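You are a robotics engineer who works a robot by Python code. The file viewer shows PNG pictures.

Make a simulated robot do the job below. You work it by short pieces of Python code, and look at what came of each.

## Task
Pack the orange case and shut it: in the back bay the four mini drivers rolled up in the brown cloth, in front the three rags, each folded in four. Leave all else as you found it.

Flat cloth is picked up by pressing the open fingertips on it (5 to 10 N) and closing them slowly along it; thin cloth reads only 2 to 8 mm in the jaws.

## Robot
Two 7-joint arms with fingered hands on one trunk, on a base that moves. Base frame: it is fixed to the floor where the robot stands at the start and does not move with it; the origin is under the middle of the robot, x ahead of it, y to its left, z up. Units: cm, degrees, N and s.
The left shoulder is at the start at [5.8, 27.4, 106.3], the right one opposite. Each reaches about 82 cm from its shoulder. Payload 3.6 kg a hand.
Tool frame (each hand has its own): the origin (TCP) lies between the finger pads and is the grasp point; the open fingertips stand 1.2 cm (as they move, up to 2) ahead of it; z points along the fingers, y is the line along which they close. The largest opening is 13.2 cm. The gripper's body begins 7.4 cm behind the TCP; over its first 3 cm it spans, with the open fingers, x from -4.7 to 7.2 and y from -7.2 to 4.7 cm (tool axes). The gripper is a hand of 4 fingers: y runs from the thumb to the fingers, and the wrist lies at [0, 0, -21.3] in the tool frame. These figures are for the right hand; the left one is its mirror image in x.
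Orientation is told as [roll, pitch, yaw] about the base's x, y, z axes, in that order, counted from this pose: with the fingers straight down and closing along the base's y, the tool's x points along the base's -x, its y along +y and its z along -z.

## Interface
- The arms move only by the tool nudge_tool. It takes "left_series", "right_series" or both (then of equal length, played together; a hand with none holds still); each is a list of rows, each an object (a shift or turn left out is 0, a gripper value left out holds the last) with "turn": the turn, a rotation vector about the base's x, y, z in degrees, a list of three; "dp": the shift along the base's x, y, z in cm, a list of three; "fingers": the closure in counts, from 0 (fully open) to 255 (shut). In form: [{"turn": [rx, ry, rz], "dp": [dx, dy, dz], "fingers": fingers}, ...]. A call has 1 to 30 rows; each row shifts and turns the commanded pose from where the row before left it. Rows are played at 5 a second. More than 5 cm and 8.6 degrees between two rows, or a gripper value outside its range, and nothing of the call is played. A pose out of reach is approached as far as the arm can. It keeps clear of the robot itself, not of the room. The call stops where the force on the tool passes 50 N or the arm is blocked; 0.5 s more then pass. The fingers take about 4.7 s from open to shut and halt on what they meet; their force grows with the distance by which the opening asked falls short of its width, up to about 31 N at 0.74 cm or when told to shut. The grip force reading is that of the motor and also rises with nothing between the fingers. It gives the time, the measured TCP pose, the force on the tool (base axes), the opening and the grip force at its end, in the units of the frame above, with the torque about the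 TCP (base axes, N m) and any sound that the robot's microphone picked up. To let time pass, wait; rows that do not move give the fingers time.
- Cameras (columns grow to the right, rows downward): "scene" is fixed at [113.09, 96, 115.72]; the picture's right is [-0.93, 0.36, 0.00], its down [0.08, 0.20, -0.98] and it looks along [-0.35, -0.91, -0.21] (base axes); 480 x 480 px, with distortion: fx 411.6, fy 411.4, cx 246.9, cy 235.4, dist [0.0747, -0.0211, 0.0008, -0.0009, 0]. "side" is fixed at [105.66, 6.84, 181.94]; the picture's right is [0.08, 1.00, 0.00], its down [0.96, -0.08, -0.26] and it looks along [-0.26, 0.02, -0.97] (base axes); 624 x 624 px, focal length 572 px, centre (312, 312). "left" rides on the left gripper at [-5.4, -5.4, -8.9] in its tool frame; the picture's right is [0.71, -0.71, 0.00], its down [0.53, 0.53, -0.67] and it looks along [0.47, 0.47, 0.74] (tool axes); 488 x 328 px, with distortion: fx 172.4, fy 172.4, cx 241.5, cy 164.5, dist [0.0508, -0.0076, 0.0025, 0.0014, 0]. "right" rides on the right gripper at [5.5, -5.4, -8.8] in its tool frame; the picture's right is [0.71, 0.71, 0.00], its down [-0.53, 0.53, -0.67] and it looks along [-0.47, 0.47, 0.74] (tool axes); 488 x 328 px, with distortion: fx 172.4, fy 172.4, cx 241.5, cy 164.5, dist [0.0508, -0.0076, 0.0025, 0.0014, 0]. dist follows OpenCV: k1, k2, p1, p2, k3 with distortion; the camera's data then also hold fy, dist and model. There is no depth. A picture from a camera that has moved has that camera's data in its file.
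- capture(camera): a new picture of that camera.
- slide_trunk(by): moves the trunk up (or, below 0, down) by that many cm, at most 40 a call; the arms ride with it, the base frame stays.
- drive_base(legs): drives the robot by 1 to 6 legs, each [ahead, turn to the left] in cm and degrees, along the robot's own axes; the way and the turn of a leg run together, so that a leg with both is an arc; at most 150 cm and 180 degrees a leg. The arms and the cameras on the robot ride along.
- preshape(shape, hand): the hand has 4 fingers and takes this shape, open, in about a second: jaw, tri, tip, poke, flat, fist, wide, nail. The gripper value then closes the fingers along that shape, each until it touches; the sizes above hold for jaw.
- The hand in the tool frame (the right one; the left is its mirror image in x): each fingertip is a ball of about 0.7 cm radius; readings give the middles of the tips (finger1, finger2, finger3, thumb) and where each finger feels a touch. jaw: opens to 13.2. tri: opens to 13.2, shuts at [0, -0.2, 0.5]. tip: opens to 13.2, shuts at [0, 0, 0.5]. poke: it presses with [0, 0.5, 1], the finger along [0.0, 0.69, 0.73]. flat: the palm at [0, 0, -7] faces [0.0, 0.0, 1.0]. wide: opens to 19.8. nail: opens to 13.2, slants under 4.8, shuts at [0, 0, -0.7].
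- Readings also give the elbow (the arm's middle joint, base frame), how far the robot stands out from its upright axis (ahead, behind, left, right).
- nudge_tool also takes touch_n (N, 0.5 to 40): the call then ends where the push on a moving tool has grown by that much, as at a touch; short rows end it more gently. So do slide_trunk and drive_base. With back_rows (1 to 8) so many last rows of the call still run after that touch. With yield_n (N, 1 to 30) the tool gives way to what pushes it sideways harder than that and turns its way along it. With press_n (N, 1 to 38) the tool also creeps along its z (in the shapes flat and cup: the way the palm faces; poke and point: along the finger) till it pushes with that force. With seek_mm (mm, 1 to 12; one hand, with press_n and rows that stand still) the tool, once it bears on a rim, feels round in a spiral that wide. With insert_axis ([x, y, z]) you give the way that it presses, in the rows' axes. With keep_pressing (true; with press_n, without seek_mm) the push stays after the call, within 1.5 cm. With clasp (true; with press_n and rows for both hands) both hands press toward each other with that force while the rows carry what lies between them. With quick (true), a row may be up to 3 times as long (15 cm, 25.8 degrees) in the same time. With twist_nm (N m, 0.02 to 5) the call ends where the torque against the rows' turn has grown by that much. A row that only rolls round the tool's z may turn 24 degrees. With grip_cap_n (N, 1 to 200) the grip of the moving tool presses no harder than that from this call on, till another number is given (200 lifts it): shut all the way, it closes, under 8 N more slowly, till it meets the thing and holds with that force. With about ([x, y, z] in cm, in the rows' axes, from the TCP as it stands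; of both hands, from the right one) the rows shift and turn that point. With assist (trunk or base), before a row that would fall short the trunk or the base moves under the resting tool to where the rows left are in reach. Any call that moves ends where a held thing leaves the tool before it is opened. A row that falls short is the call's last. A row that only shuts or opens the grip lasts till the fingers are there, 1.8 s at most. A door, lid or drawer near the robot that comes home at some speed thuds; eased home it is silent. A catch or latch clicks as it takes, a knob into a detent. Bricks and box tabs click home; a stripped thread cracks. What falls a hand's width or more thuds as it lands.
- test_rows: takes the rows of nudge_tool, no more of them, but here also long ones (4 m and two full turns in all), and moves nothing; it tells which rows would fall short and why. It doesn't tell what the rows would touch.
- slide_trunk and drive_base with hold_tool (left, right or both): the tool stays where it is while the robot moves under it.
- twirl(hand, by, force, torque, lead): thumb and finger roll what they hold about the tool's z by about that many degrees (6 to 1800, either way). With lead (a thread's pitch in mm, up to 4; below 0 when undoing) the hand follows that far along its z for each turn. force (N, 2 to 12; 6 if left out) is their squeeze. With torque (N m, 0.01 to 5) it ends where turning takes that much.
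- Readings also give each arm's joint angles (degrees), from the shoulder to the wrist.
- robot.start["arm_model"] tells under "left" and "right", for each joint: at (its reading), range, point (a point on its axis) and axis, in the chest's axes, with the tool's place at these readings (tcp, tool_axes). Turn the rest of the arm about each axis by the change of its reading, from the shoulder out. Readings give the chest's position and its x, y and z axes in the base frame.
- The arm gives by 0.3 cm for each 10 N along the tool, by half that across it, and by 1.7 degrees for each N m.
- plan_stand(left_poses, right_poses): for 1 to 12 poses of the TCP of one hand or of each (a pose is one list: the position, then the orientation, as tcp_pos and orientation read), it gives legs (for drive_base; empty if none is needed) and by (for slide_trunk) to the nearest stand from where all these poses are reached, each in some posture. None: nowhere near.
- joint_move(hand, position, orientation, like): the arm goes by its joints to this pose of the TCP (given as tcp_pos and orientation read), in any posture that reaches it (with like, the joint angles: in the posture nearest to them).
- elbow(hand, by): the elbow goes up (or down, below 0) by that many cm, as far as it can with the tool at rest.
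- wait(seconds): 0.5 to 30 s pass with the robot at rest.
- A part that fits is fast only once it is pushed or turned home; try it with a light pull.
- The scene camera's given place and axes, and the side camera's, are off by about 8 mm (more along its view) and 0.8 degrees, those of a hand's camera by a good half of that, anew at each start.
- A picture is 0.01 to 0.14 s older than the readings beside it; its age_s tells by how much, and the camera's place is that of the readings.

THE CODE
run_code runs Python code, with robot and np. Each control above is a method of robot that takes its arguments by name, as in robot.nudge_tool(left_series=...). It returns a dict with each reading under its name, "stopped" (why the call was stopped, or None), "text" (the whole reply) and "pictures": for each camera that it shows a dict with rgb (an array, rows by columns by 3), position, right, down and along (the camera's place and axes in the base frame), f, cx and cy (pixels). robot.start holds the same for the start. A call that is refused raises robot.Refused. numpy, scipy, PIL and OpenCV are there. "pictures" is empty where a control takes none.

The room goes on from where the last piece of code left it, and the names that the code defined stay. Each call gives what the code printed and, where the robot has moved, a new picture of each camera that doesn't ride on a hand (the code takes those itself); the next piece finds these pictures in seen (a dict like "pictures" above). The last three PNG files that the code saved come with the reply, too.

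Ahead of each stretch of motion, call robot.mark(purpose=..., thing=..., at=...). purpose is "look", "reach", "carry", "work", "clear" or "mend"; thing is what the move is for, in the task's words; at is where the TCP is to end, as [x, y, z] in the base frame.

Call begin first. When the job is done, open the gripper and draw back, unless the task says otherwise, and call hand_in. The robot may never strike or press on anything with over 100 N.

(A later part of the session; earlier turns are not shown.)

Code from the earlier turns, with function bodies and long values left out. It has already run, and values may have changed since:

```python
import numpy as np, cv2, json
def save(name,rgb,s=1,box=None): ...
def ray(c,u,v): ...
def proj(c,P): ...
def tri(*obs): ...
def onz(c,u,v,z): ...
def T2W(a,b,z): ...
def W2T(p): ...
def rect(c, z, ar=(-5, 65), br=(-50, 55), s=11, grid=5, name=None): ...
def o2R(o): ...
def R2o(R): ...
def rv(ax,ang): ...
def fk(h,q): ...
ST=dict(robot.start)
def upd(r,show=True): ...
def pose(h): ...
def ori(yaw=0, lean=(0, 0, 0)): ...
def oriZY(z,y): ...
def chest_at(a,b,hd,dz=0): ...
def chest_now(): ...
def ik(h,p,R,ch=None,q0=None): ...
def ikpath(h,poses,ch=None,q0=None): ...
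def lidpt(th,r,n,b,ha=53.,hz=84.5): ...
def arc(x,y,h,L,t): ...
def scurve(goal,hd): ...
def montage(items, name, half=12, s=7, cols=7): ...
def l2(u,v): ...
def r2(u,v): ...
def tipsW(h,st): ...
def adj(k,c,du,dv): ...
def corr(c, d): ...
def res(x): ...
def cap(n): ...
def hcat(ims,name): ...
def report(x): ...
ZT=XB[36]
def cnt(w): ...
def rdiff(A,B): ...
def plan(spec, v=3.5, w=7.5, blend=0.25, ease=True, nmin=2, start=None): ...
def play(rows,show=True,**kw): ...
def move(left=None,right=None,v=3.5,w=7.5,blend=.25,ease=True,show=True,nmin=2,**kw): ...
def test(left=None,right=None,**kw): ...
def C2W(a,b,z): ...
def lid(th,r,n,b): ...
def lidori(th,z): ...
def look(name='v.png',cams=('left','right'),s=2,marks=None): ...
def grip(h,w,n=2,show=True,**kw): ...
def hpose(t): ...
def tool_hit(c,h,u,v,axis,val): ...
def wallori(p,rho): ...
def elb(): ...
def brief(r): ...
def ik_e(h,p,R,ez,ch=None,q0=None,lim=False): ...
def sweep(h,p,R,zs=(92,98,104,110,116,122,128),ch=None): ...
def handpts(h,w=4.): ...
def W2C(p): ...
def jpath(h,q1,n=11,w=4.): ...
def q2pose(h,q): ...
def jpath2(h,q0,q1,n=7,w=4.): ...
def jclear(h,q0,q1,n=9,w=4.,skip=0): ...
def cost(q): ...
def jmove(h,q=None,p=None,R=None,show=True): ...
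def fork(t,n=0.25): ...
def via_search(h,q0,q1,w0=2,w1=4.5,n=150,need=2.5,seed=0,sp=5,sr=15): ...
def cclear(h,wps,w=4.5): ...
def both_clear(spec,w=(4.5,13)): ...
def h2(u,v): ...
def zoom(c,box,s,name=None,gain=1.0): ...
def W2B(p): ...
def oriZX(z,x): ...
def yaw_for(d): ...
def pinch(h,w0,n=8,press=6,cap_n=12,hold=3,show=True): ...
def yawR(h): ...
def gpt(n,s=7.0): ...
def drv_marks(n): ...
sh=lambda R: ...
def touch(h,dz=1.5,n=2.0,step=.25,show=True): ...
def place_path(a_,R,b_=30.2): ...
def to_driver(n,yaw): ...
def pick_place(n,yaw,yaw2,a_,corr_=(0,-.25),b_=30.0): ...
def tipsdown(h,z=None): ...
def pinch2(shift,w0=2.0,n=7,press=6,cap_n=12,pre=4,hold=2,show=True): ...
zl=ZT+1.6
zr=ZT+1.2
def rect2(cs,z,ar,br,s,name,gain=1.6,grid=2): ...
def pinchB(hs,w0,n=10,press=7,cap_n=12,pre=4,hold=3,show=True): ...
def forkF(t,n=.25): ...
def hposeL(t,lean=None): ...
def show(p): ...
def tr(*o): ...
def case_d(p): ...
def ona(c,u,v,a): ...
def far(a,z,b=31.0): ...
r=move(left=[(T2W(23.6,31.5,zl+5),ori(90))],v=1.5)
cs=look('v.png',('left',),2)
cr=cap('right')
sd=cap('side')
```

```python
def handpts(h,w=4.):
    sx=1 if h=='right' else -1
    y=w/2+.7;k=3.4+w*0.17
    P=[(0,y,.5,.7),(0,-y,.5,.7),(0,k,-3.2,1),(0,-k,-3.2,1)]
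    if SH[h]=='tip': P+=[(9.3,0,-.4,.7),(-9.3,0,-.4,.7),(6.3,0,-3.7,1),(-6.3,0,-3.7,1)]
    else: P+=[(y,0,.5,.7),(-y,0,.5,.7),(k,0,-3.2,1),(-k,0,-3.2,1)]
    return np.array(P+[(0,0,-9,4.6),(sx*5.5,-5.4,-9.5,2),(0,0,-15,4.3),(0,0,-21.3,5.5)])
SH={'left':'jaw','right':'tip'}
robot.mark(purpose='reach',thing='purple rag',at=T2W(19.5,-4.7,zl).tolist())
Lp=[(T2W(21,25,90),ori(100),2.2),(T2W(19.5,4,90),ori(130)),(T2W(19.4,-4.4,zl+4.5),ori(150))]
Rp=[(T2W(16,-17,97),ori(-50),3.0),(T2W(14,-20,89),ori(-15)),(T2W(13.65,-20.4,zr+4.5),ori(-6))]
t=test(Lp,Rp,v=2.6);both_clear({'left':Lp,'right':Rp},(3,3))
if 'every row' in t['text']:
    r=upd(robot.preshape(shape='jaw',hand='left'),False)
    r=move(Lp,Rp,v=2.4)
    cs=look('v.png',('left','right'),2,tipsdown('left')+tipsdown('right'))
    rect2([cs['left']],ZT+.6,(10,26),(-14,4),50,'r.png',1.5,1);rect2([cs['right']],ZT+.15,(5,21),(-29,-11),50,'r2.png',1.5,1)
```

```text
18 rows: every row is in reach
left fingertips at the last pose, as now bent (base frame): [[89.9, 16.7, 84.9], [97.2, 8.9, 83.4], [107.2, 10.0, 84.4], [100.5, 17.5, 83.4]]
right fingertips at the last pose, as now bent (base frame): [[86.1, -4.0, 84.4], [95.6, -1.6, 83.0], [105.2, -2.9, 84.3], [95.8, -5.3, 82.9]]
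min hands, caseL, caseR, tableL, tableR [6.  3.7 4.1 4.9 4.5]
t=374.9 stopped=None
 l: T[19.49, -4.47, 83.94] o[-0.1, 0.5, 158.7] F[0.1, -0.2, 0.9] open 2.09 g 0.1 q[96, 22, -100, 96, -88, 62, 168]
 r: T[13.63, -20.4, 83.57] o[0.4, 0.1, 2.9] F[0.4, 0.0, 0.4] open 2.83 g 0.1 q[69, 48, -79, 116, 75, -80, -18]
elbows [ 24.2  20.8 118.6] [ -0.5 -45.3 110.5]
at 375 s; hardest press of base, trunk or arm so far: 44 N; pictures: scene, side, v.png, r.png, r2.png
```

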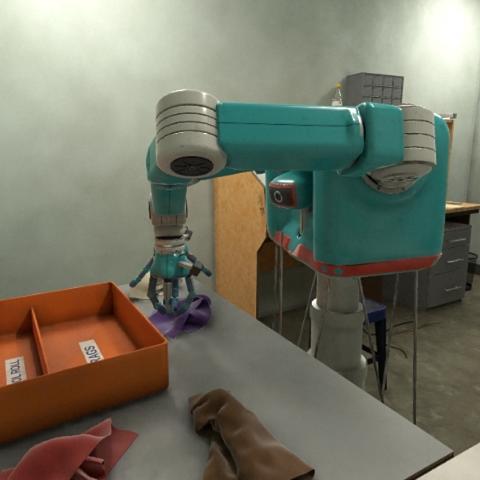

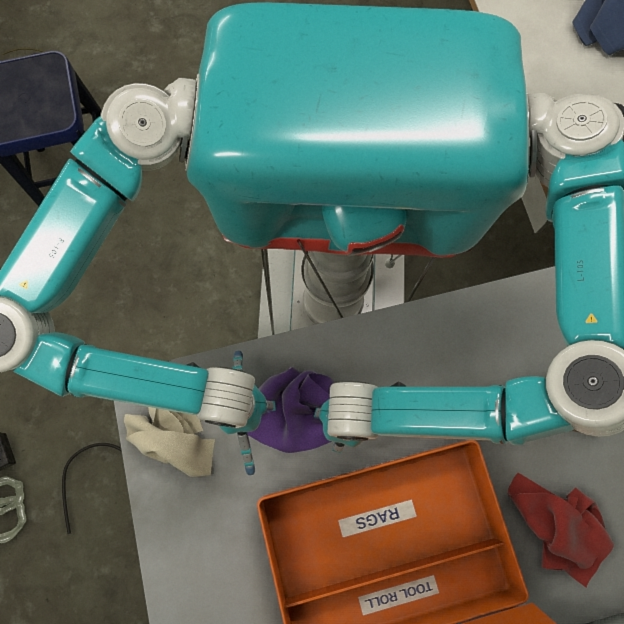

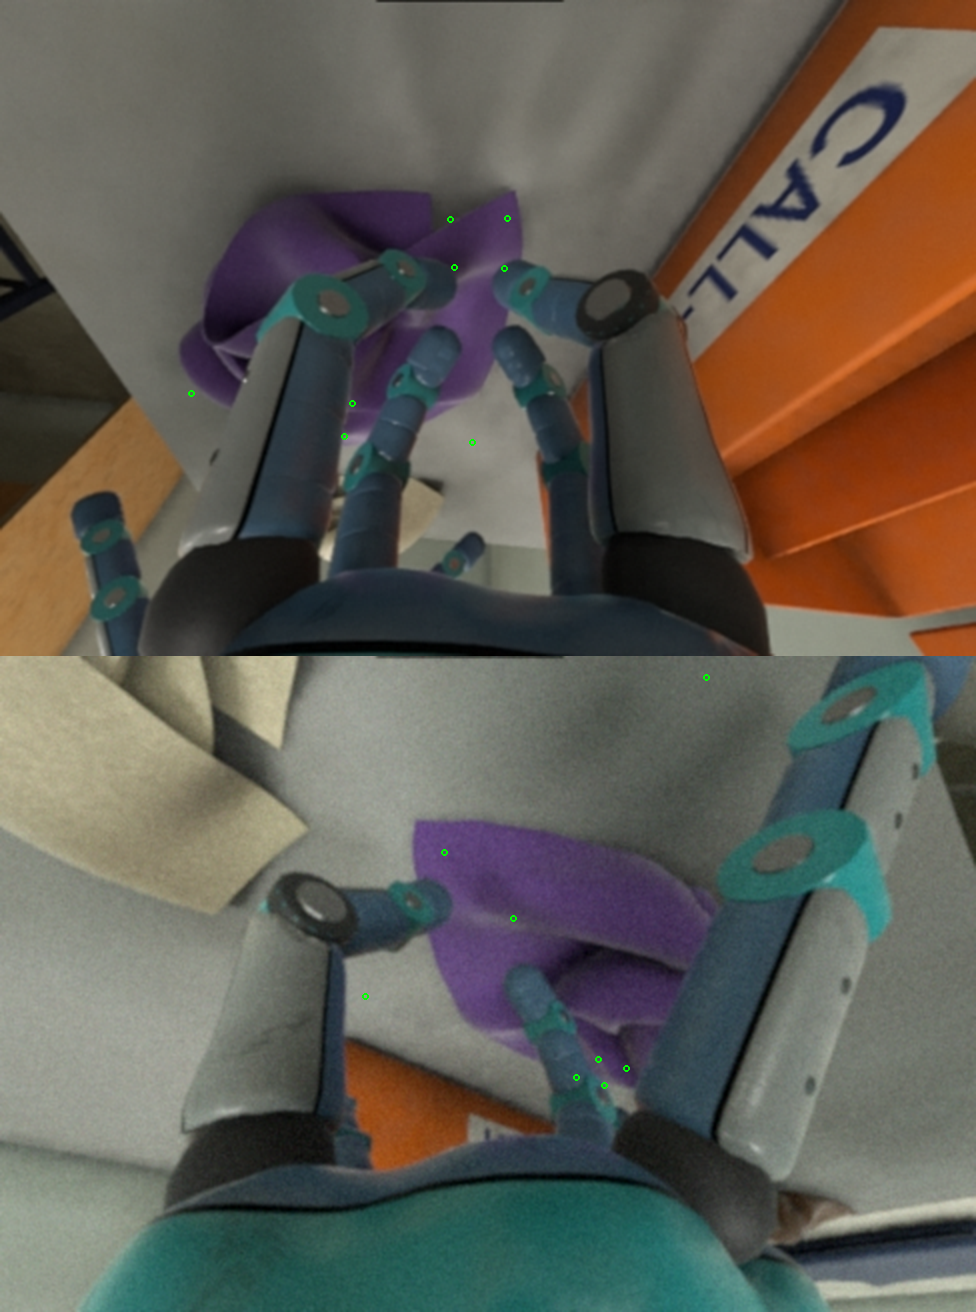

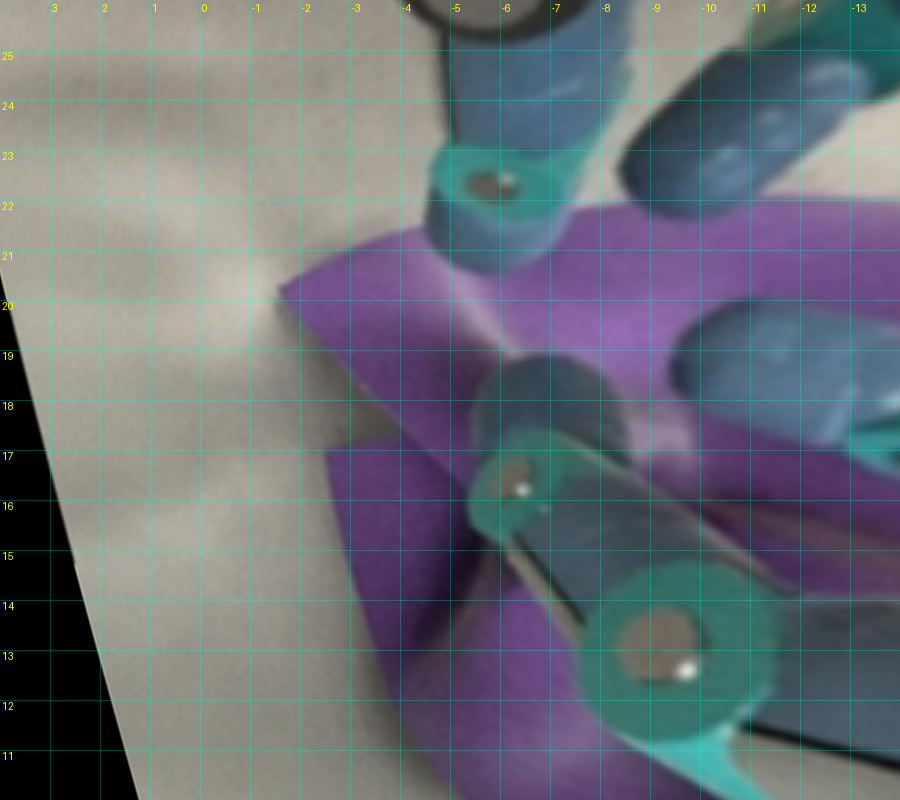

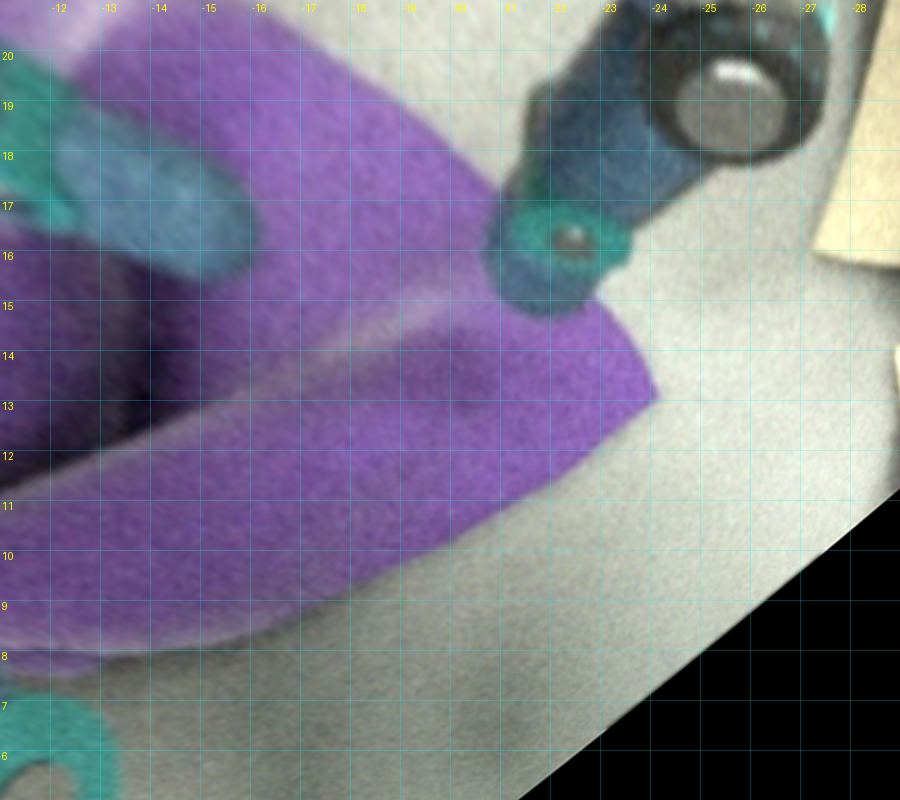

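```python
r=move([(T2W(19.85,-4.3,zl+2.5),ori(112)),(T2W(19.85,-4.3,zl+.7),ori(100))],[(T2W(13.55,-20.7,zr+2.5),ori(-8)),(T2W(13.55,-20.7,zr+.7),ori(-8))],v=1.2,w=7.5)
touch('left',1.5,2.0)
print([W2T(p).round(1) for p in tipsW('left',ST)])
c0=cap('left')
r=pinch('left',2.1,n=8,press=7,cap_n=12,hold=3)
print([W2T(p).round(1) for p in tipsW('left',ST)])
touch('right',1.5,2.0)
r=pinch('right',2.9,n=10,press=7,cap_n=12,hold=3)
cs=look('v.png',('left','right'),2);zoom(c0,(0,0,488,328),2,'z.png',1.3)
```

```text
t=377.2 stopped=None
 l: T[19.78, -4.29, 80.14] o[0.0, -0.1, 109.3] F[0.0, 0.1, 0.9] open 2.09 g 0.0 q[91, 20, -102, 93, -91, 61, 117]
 r: T[13.54, -20.69, 79.73] o[-0.2, 0.1, 1.2] F[0.5, -0.1, 0.3] open 2.83 g 0.1 q[66, 46, -81, 113, 70, -78, -17]
elbows [ 24.2  20.5 115.7] [ -0.7 -44.8 108.2]
t=378.5 stopped=stopped in row 4 (left hand): the force on the tool changed by as much as was asked; the commanded pose now lies on the row's line, as far along as the tool got
 l: T[19.78, -4.25, 79.63] o[0.0, -0.1, 109.3] F[0.3, -0.4, 1.9] open 2.14 g 0.1 q[91, 20, -102, 92, -91, 61, 117]
 r: T[13.53, -20.69, 79.76] o[-0.1, 0.1, 1.3] F[0.4, -0.1, 0.3] open 2.83 g 0.0 q[66, 46, -81, 113, 70, -78, -17]
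  stopped in row 4 (left hand): the force on the tool changed by as much as was asked; the commanded pose now lies on the row's line, as far along as the tool got
elbows [ 24.2  20.6 115.4] [ -0.7 -44.8 108.3]
[array([19.5, -2.5, 79.2]), array([18.1, -4.5, 79.2]), array([20. , -6. , 79.1]), array([21.5, -3.9, 79. ])]
t=382.1 stopped=None
 l: T[19.77, -4.28, 79.32] o[0.0, 0.0, 109.2] F[0.4, -0.5, 6.6] open 1.33 g 11.5 q[90, 20, -102, 92, -92, 60, 117]
 r: T[13.51, -20.68, 79.77] o[-0.1, 0.1, 1.3] F[0.4, -0.1, 0.4] open 2.83 g 0.1 q[66, 46, -81, 113, 70, -78, -17]
  left_mean force: [0.28, -0.07, 5.82]
  right_mean force: [0.4, -0.08, 0.27]
elbows [ 24.   20.4 115.1] [ -0.7 -44.8 108.3]
[array([19.6, -3.6, 79.1]), array([19. , -4.4, 79.1]), array([19.9, -5. , 79.1]), array([20.6, -4.2, 79.2])]
t=383.5 stopped=stopped in row 5 (right hand): the force on the tool changed by as much as was asked; the commanded pose now lies on the row's line, as far along as the tool got
 l: T[19.84, -4.3, 79.36] o[0.0, -0.1, 109.2] F[-0.3, 0.2, 3.7] open 1.31 g 12.1 q[90, 20, -102, 92, -91, 60, 117]
 r: T[13.51, -20.61, 79.05] o[-0.2, 0.1, 1.3] F[0.2, 0.0, 0.7] open 2.97 g 0.1 q[65, 46, -82, 113, 70, -78, -17]
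  stopped in row 5 (right hand): the force on the tool changed by as much as was asked; the commanded pose now lies on the row's line, as far along as the tool got
elbows [ 24.   20.4 115.1] [ -0.7 -44.7 107.8]
t=388.4 stopped=None
 l: T[19.77, -4.26, 79.43] o[0.0, -0.1, 109.3] F[0.3, -0.1, 2.5] open 1.31 g 11.7 q[91, 20, -102, 92, -91, 60, 117]
 r: T[13.54, -20.62, 78.67] o[-0.3, 0.0, 1.3] F[-0.2, -1.1, 7.4] open 1.33 g 11.8 q[65, 46, -82, 112, 69, -77, -17]
  left_mean force: [0.3, -0.13, 2.79]
  right_mean force: [-0.12, -0.74, 6.45]
  right_touch: [[7.65, 0.08, 0.95], None, None, None]
elbows [ 24.   20.5 115.2] [ -0.6 -44.7 107.6]
at 388 s; hardest press of base, trunk or arm so far: 44 N; pictures: scene, side, v.png, z.png
```

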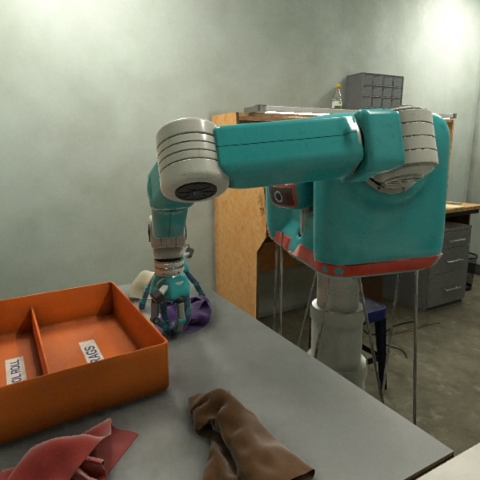

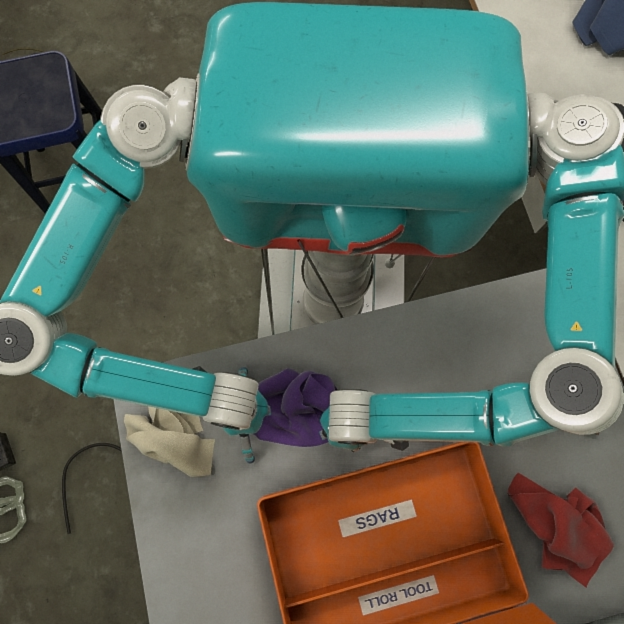

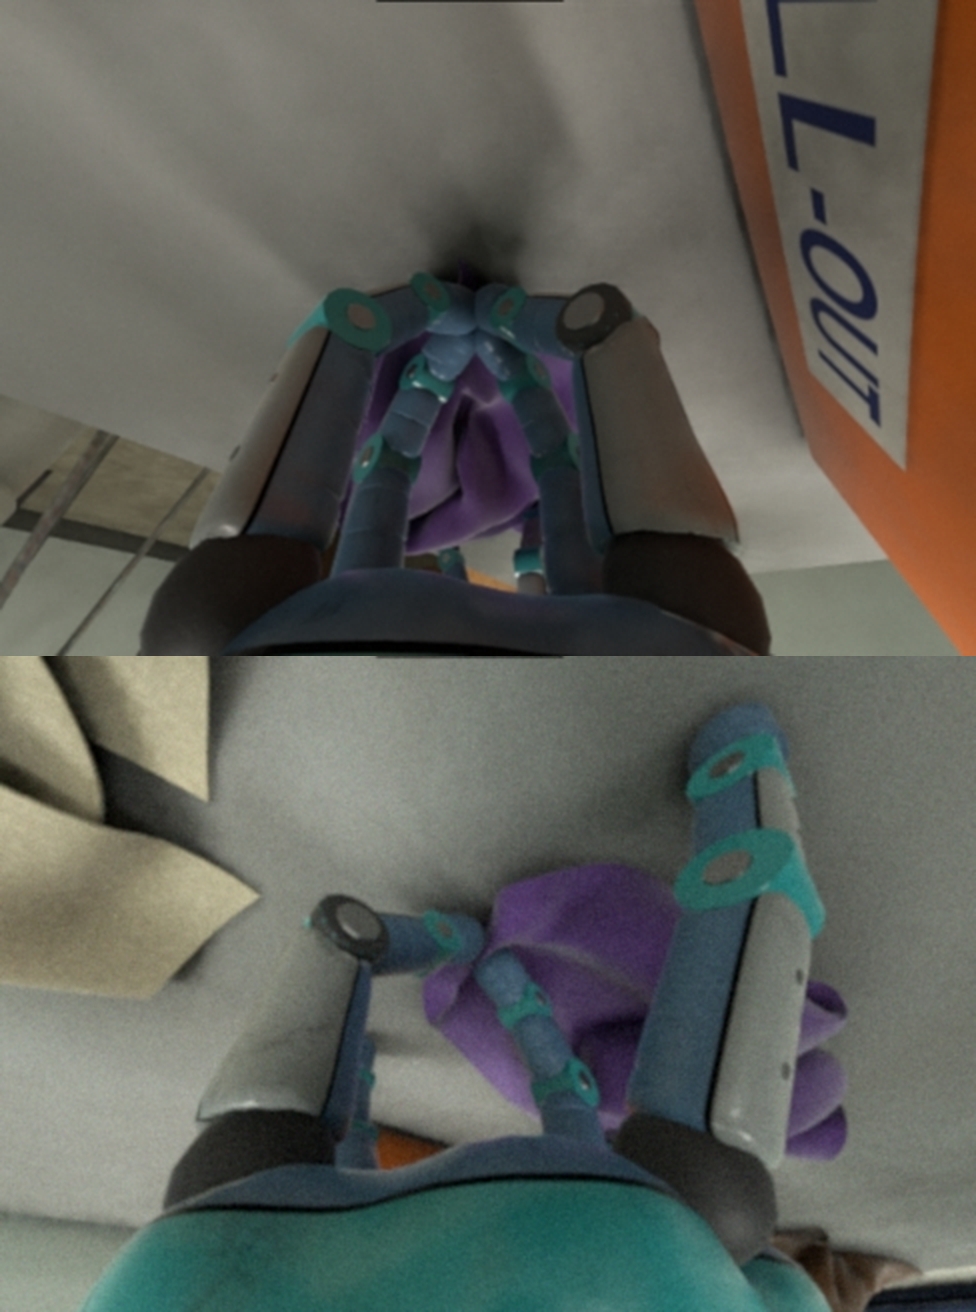

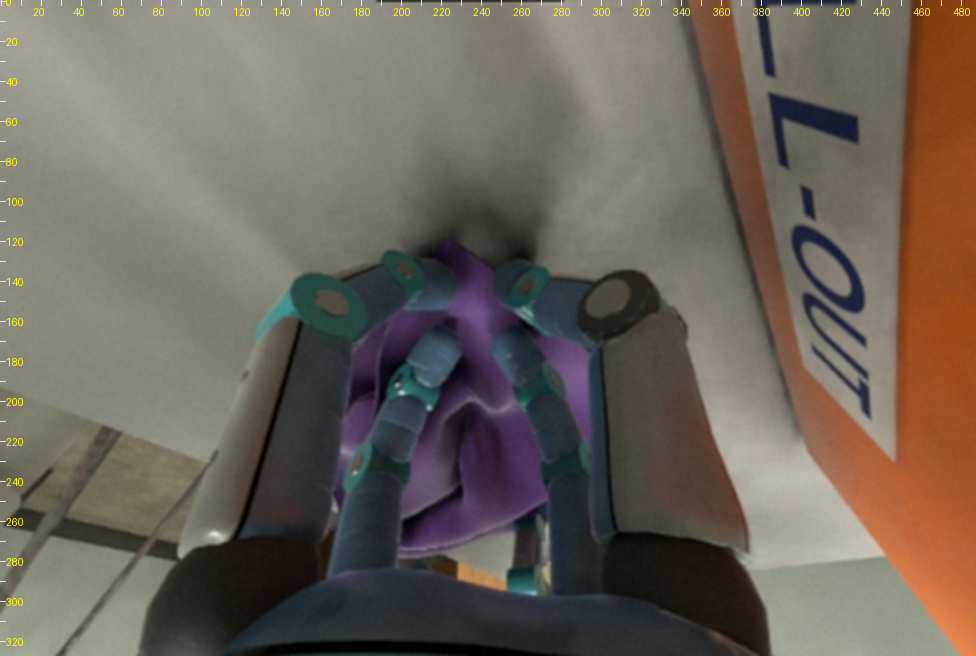

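```python
Lp=[(T2W(19.8,-4.2,zl+3),ori(100)),(T2W(20.5,-1.0,zl+14),ori(95)),(T2W(22.5,1.5,zl+25),ori(90))]
Rp=[(T2W(13.9,-20.5,zr+3),ori(-6)),(T2W(18,-19,zr+14),ori(10)),(T2W(22.5,-17.2,zr+25),ori(20))]
t=test(Lp,Rp,v=2.2);both_clear({'left':Lp,'right':Rp},(1,1))
if 'every row' in t['text']:
    robot.mark(purpose='work',thing='purple rag',at=Lp[-1][0].tolist())
    r=move(Lp,Rp,v=2.2)
    cs=look('v.png',('left','right'),2);zoom(cap('scene'),(80,160,260,360),5.5,'sc.png',1.4)
```

```text
15 rows: every row is in reach
left fingertips at the last pose, as now bent (base frame): [[100.9, 20.2, 104.1], [100.2, 19.4, 104.1], [101.1, 18.7, 104.1], [101.8, 19.6, 104.0]]
right fingertips at the last pose, as now bent (base frame): [[97.2, -2.7, 103.5], [103.7, 1.6, 103.6], [110.5, 4.7, 103.4], [104.3, 0.3, 103.6]]
min hands, caseL, caseR, tableL, tableR [6.4 2.6 2.5 1.1 0.4]
t=391.8 stopped=None
 l: T[22.54, 1.47, 104.36] o[0.2, 0.1, 99.0] F[0.2, -0.2, 0.5] open 1.29 g 12.3 q[110, 44, -86, 105, -68, 80, 97]
 r: T[22.54, -17.24, 103.86] o[0.1, 0.0, 28.9] F[0.4, 0.0, -0.1] open 1.1 g 11.6 q[92, 42, -67, 96, 98, -97, -52]
elbows [ 23.3  30.2 129.6] [  4.7 -39.7 121.4]
at 394 s; hardest press of base, trunk or arm so far: 44 N; pictures: scene, side, v.png, sc.png
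```

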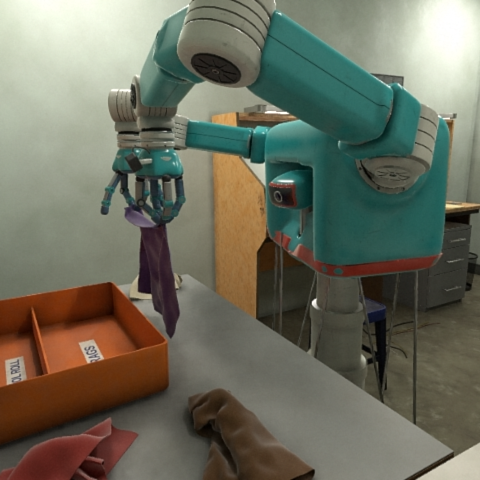

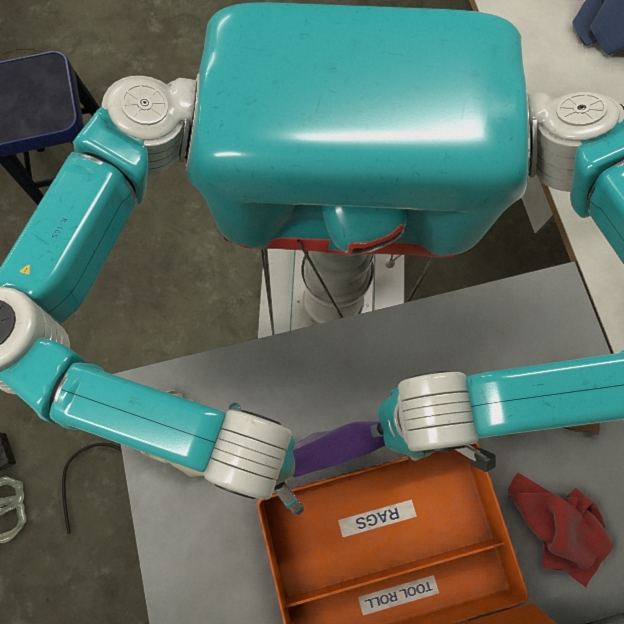

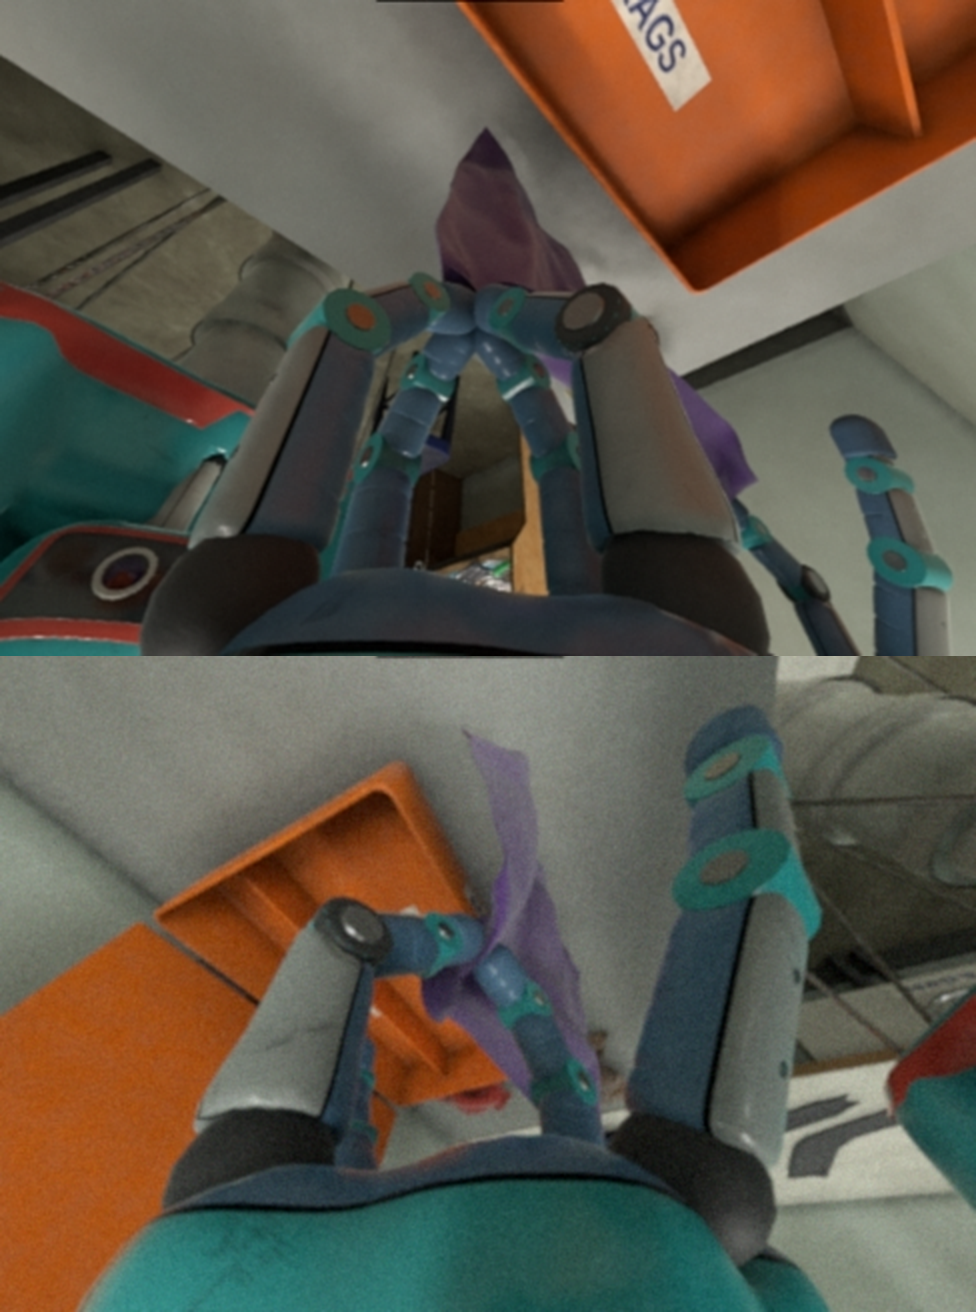

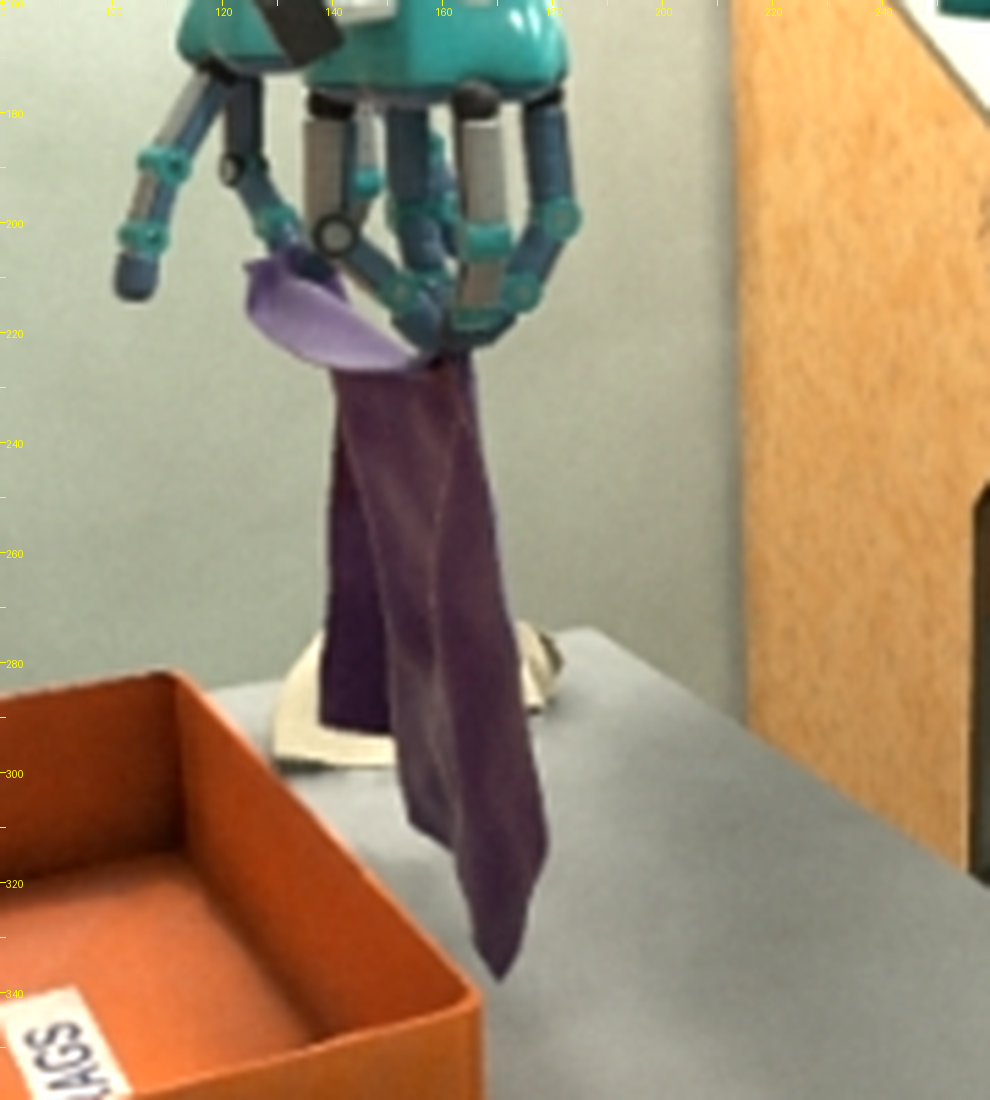

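```python
sc=cap('scene')
PL=tr((sc,170,338),(cs['left'],243,64));PR=tr((sc,138,291),(cs['right'],233,38))
print(W2T(PL).round(1),W2T(PR).round(1),np.linalg.norm(PL-PR).round(1))
print(np.linalg.norm(PL-pose('left')[0]).round(1),np.linalg.norm(PR-pose('right')[0]).round(1))
for a,h in((10,12),(6,12),(3,11)):
    t=test([(T2W(a,1.8,zl+h),ori(90))],[(T2W(a,-17.6,zr+h),ori(25))])
```

```text
[22.7  1.8 80. ] [ 21.9 -21.1  82.6] 23.1
24.4 21.6
8 rows: every row is in reach
left fingertips at the last pose, as now bent (base frame): [[88.4, 18.6, 91.2], [87.8, 17.7, 91.2], [88.7, 17.2, 91.2], [89.3, 18.0, 91.2]]
right fingertips at the last pose, as now bent (base frame): [[85.3, -5.6, 90.6], [91.3, -0.8, 90.8], [97.8, 2.9, 90.6], [92.0, -1.9, 90.7]]
8 rows: every row is in reach
left fingertips at the last pose, as now bent (base frame): [[84.5, 17.9, 91.2], [83.8, 17.1, 91.2], [84.7, 16.5, 91.2], [85.4, 17.3, 91.2]]
right fingertips at the last pose, as now bent (base frame): [[81.3, -6.3, 90.6], [87.4, -1.4, 90.8], [93.9, 2.3, 90.6], [88.1, -2.5, 90.7]]
9 rows: every row is in reach
left fingertips at the last pose, as now bent (base frame): [[81.5, 17.4, 90.2], [80.8, 16.6, 90.2], [81.7, 16.0, 90.2], [82.4, 16.9, 90.2]]
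right fingertips at the last pose, as now bent (base frame): [[78.4, -6.7, 89.6], [84.4, -1.9, 89.8], [90.9, 1.8, 89.6], [85.1, -3.0, 89.7]]
at 394 s; hardest press of base, trunk or arm so far: 44 N; pictures: scene, side
```

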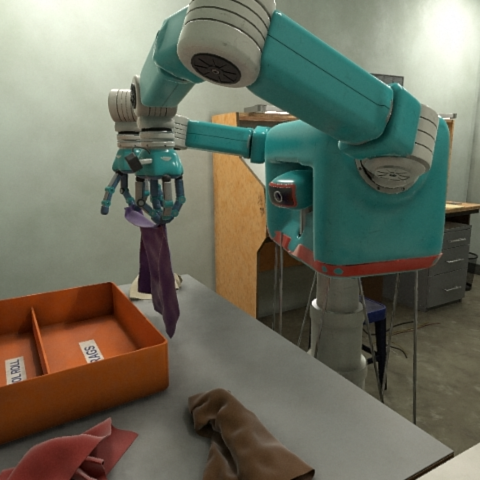

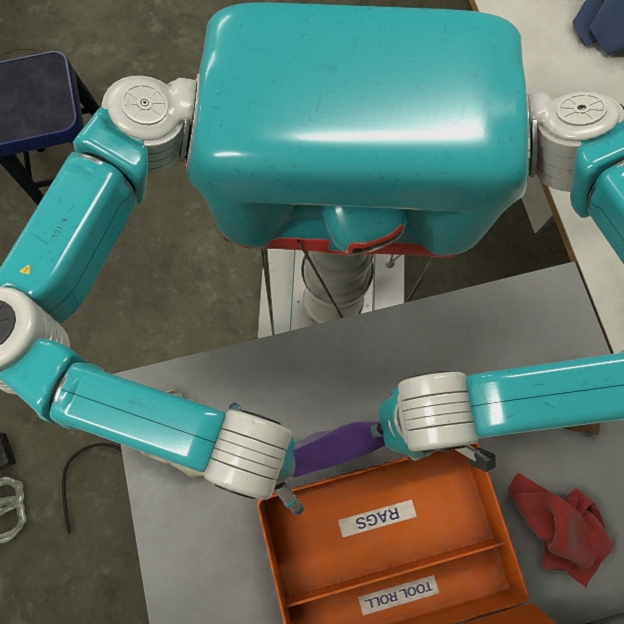

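```python
Lp=[(T2W(22.0,2.2,zl+23.3),ori(92)),(T2W(15,2.4,zl+19.8),ori(95)),(T2W(4.2,2.4,zl+12.6),ori(100)),(T2W(6.3,2.4,zl+9.3),ori(102))]
Rp=[(T2W(22.0,-17.6,zr+21.0),ori(22)),(T2W(15.8,-17.6,zr+17.4),ori(27)),(T2W(5.6,-17.6,zr+10.5),ori(32)),(T2W(6.6,-17.6,zr+6.9),ori(35))]
t=test(Lp,Rp,v=1.8);both_clear({'left':Lp,'right':Rp},(1,1))
if 'every row' in t['text']:
    robot.mark(purpose='work',thing='purple rag',at=Lp[-1][0].tolist())
    r=move(Lp,Rp,v=1.8)
    cs=look('v.png',('left','right'),2);zoom(cap('scene'),(130,240,300,360),6.5,'sc.png',1.4)
    rect2([cap('side')],ZT+.2,(-2,30),(-30,12),24,'r.png',1.5)
```

```text
18 rows: every row is in reach
left fingertips at the last pose, as now bent (base frame): [[84.6, 18.5, 88.5], [84.1, 17.5, 88.5], [85.1, 17.2, 88.5], [85.6, 18.1, 88.5]]
right fingertips at the last pose, as now bent (base frame): [[82.7, -7.2, 85.5], [87.8, -1.4, 85.7], [93.6, 3.4, 85.5], [88.7, -2.3, 85.6]]
min hands, caseL, caseR, tableL, tableR [ 8.  15.4 10.1  9.7  6.9]
t=397.7 stopped=None
 l: T[6.31, 2.37, 88.81] o[-0.4, 0.1, 110.9] F[0.7, -1.4, 0.7] open 1.27 g 11.8 q[104, 25, -98, 129, -94, 62, 152]
 r: T[6.55, -17.54, 85.92] o[-0.1, 0.0, 44.2] F[0.3, 1.1, 0.2] open 1.1 g 11.9 q[71, 49, -80, 133, 74, -84, -43]
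elbows [ 23.5  21.1 123.8] [ -0.4 -45.3 111.2]
at 398 s; hardest press of base, trunk or arm so far: 44 N; pictures: scene, side, v.png, sc.png, r.png
```

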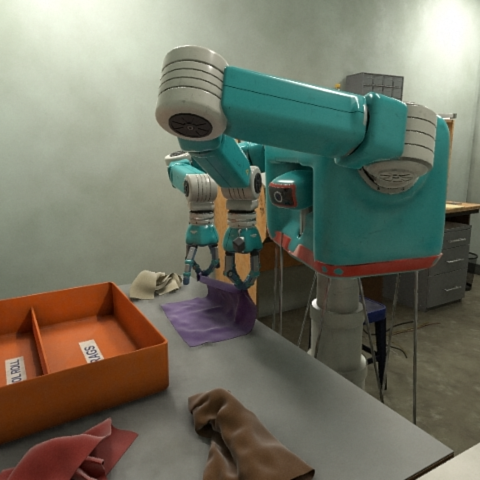

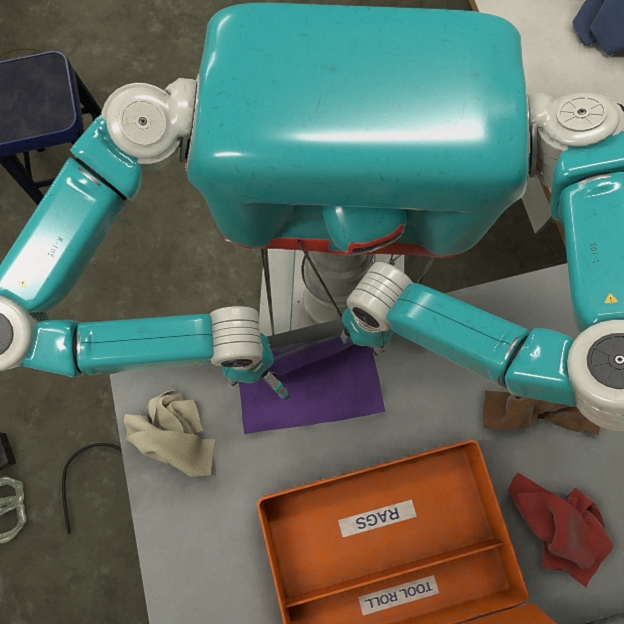

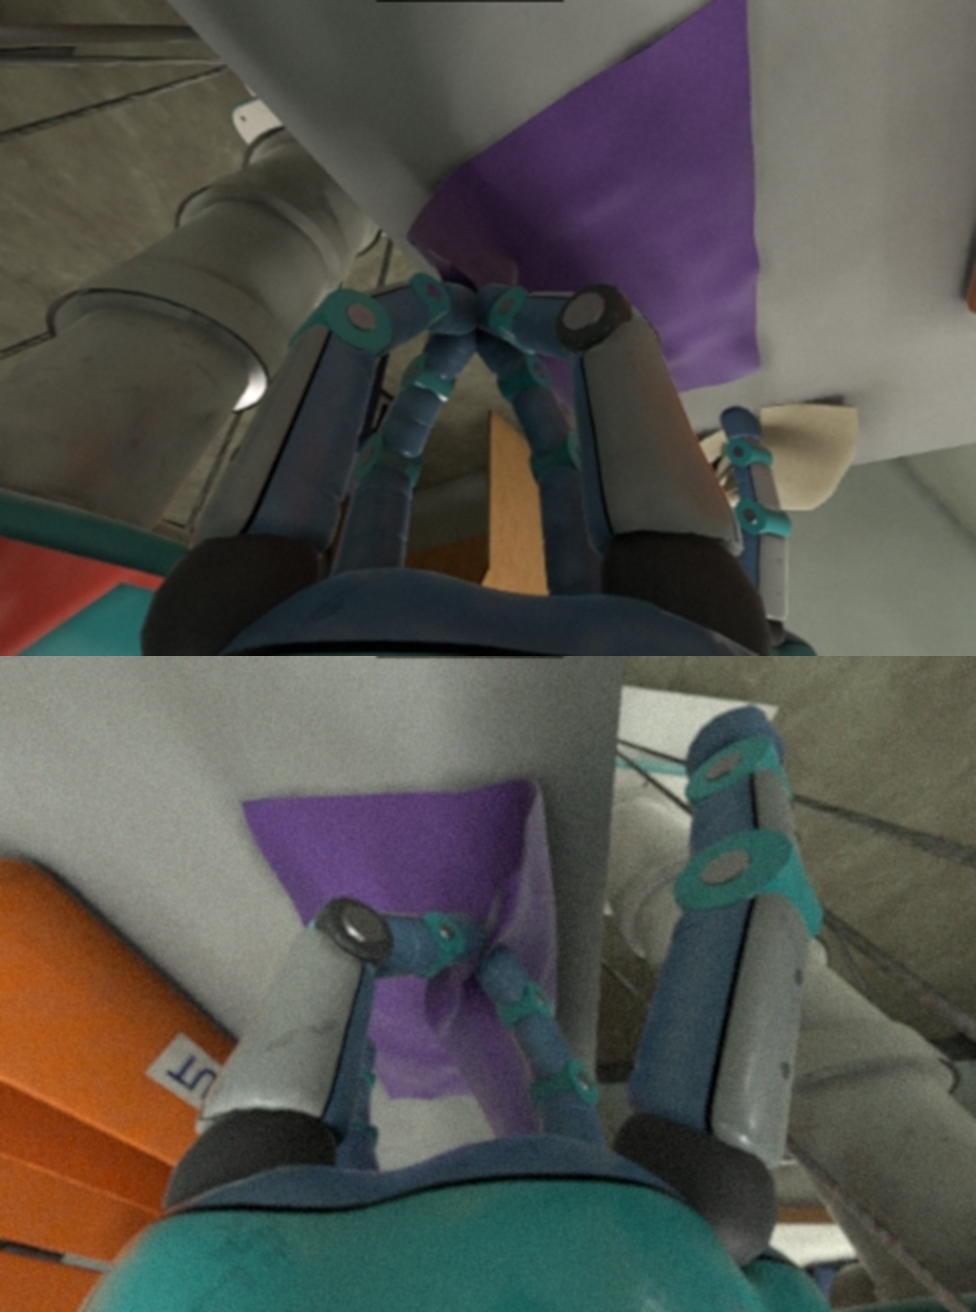

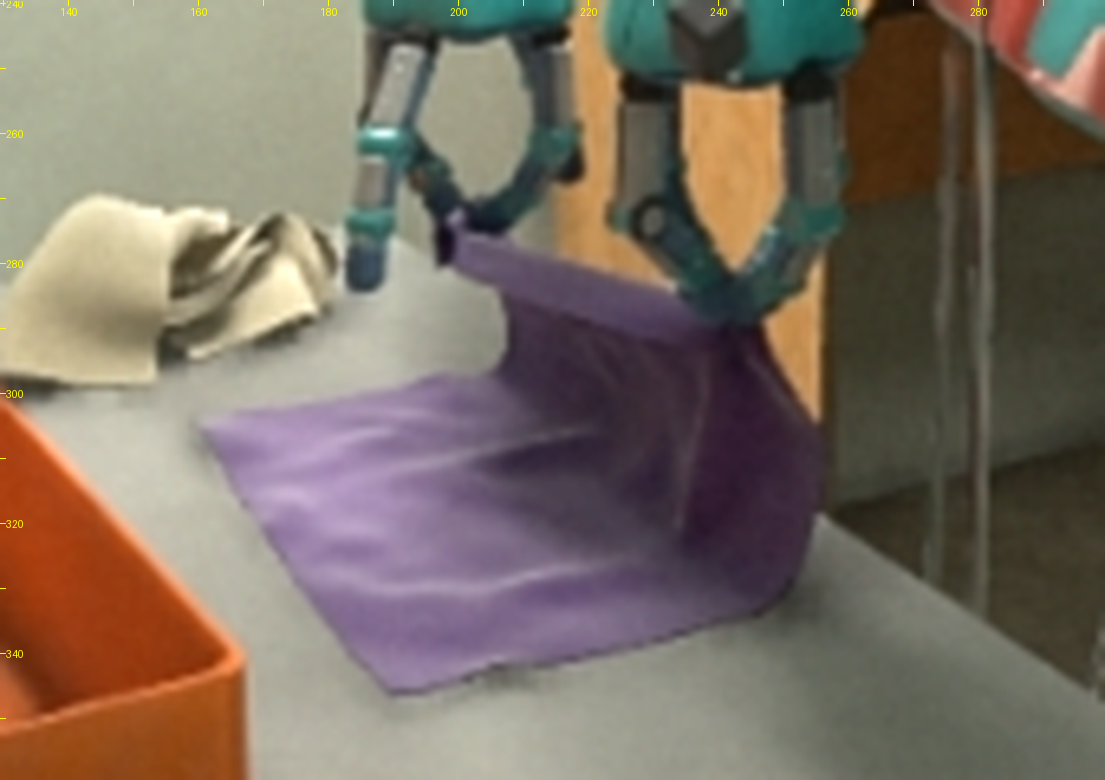

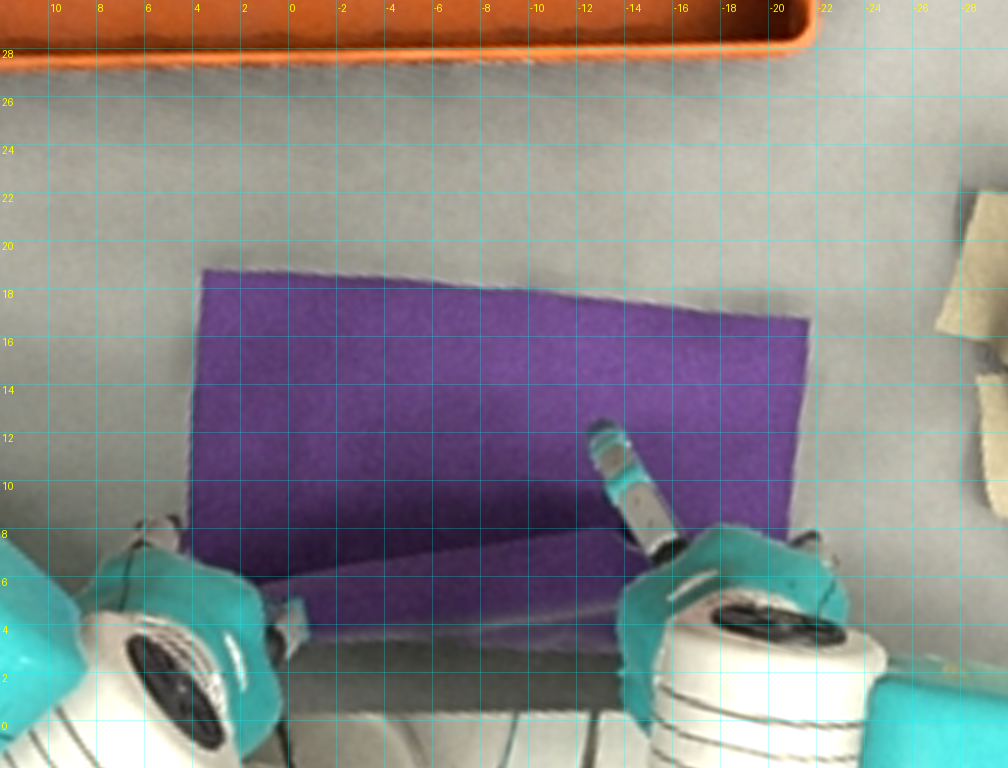

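```python
Lp=[(T2W(11.5,2.4,zl+8.0),ori(102)),(T2W(15.4,2.3,zl+4.7),ori(102)),(T2W(17.2,2.2,zl+.7),ori(102))]
Rp=[(T2W(9.4,-17.5,zr+5.9),ori(36)),(T2W(11.9,-17.5,zr+3.6),ori(37)),(T2W(13.0,-17.5,zr+.7),ori(38))]
t=test(Lp,Rp,v=1.4);both_clear({'left':Lp,'right':Rp},(1,1))
if 'every row' in t['text']:
    robot.mark(purpose='work',thing='purple rag',at=Lp[-1][0].tolist())
    r=move(Lp,Rp,v=1.3)
    cs=look('v.png',('left','right'),2);zoom(cap('scene'),(130,260,300,360),6.5,'sc.png',1.4)
    rect2([cap('side')],ZT+.5,(-2,30),(-30,12),24,'r.png',1.5)
```

```text
13 rows: every row is in reach
left fingertips at the last pose, as now bent (base frame): [[95.3, 20.0, 79.9], [94.8, 19.1, 79.9], [95.9, 18.6, 79.9], [96.3, 19.7, 79.8]]
right fingertips at the last pose, as now bent (base frame): [[89.4, -6.4, 79.3], [94.2, -0.3, 79.5], [99.7, 4.7, 79.3], [95.1, -1.2, 79.5]]
min hands, caseL, caseR, tableL, tableR [9.1 4.7 6.5 1.1 0.7]
t=401.0 stopped=None
 l: T[17.2, 2.2, 80.14] o[0.2, -0.4, 111.3] F[0.0, -1.3, 1.4] open 1.27 g 12.0 q[94, 29, -107, 110, -97, 57, 128]
 r: T[12.93, -17.52, 79.79] o[0.2, 0.2, 46.8] F[0.3, 0.9, 0.2] open 1.1 g 12.1 q[68, 42, -83, 114, 70, -79, -57]
elbows [ 25.2  24.7 117.7] [  1.1 -43.  107.9]
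at 401 s; hardest press of base, trunk or arm so far: 44 N; pictures: scene, side, v.png, sc.png, r.png
```

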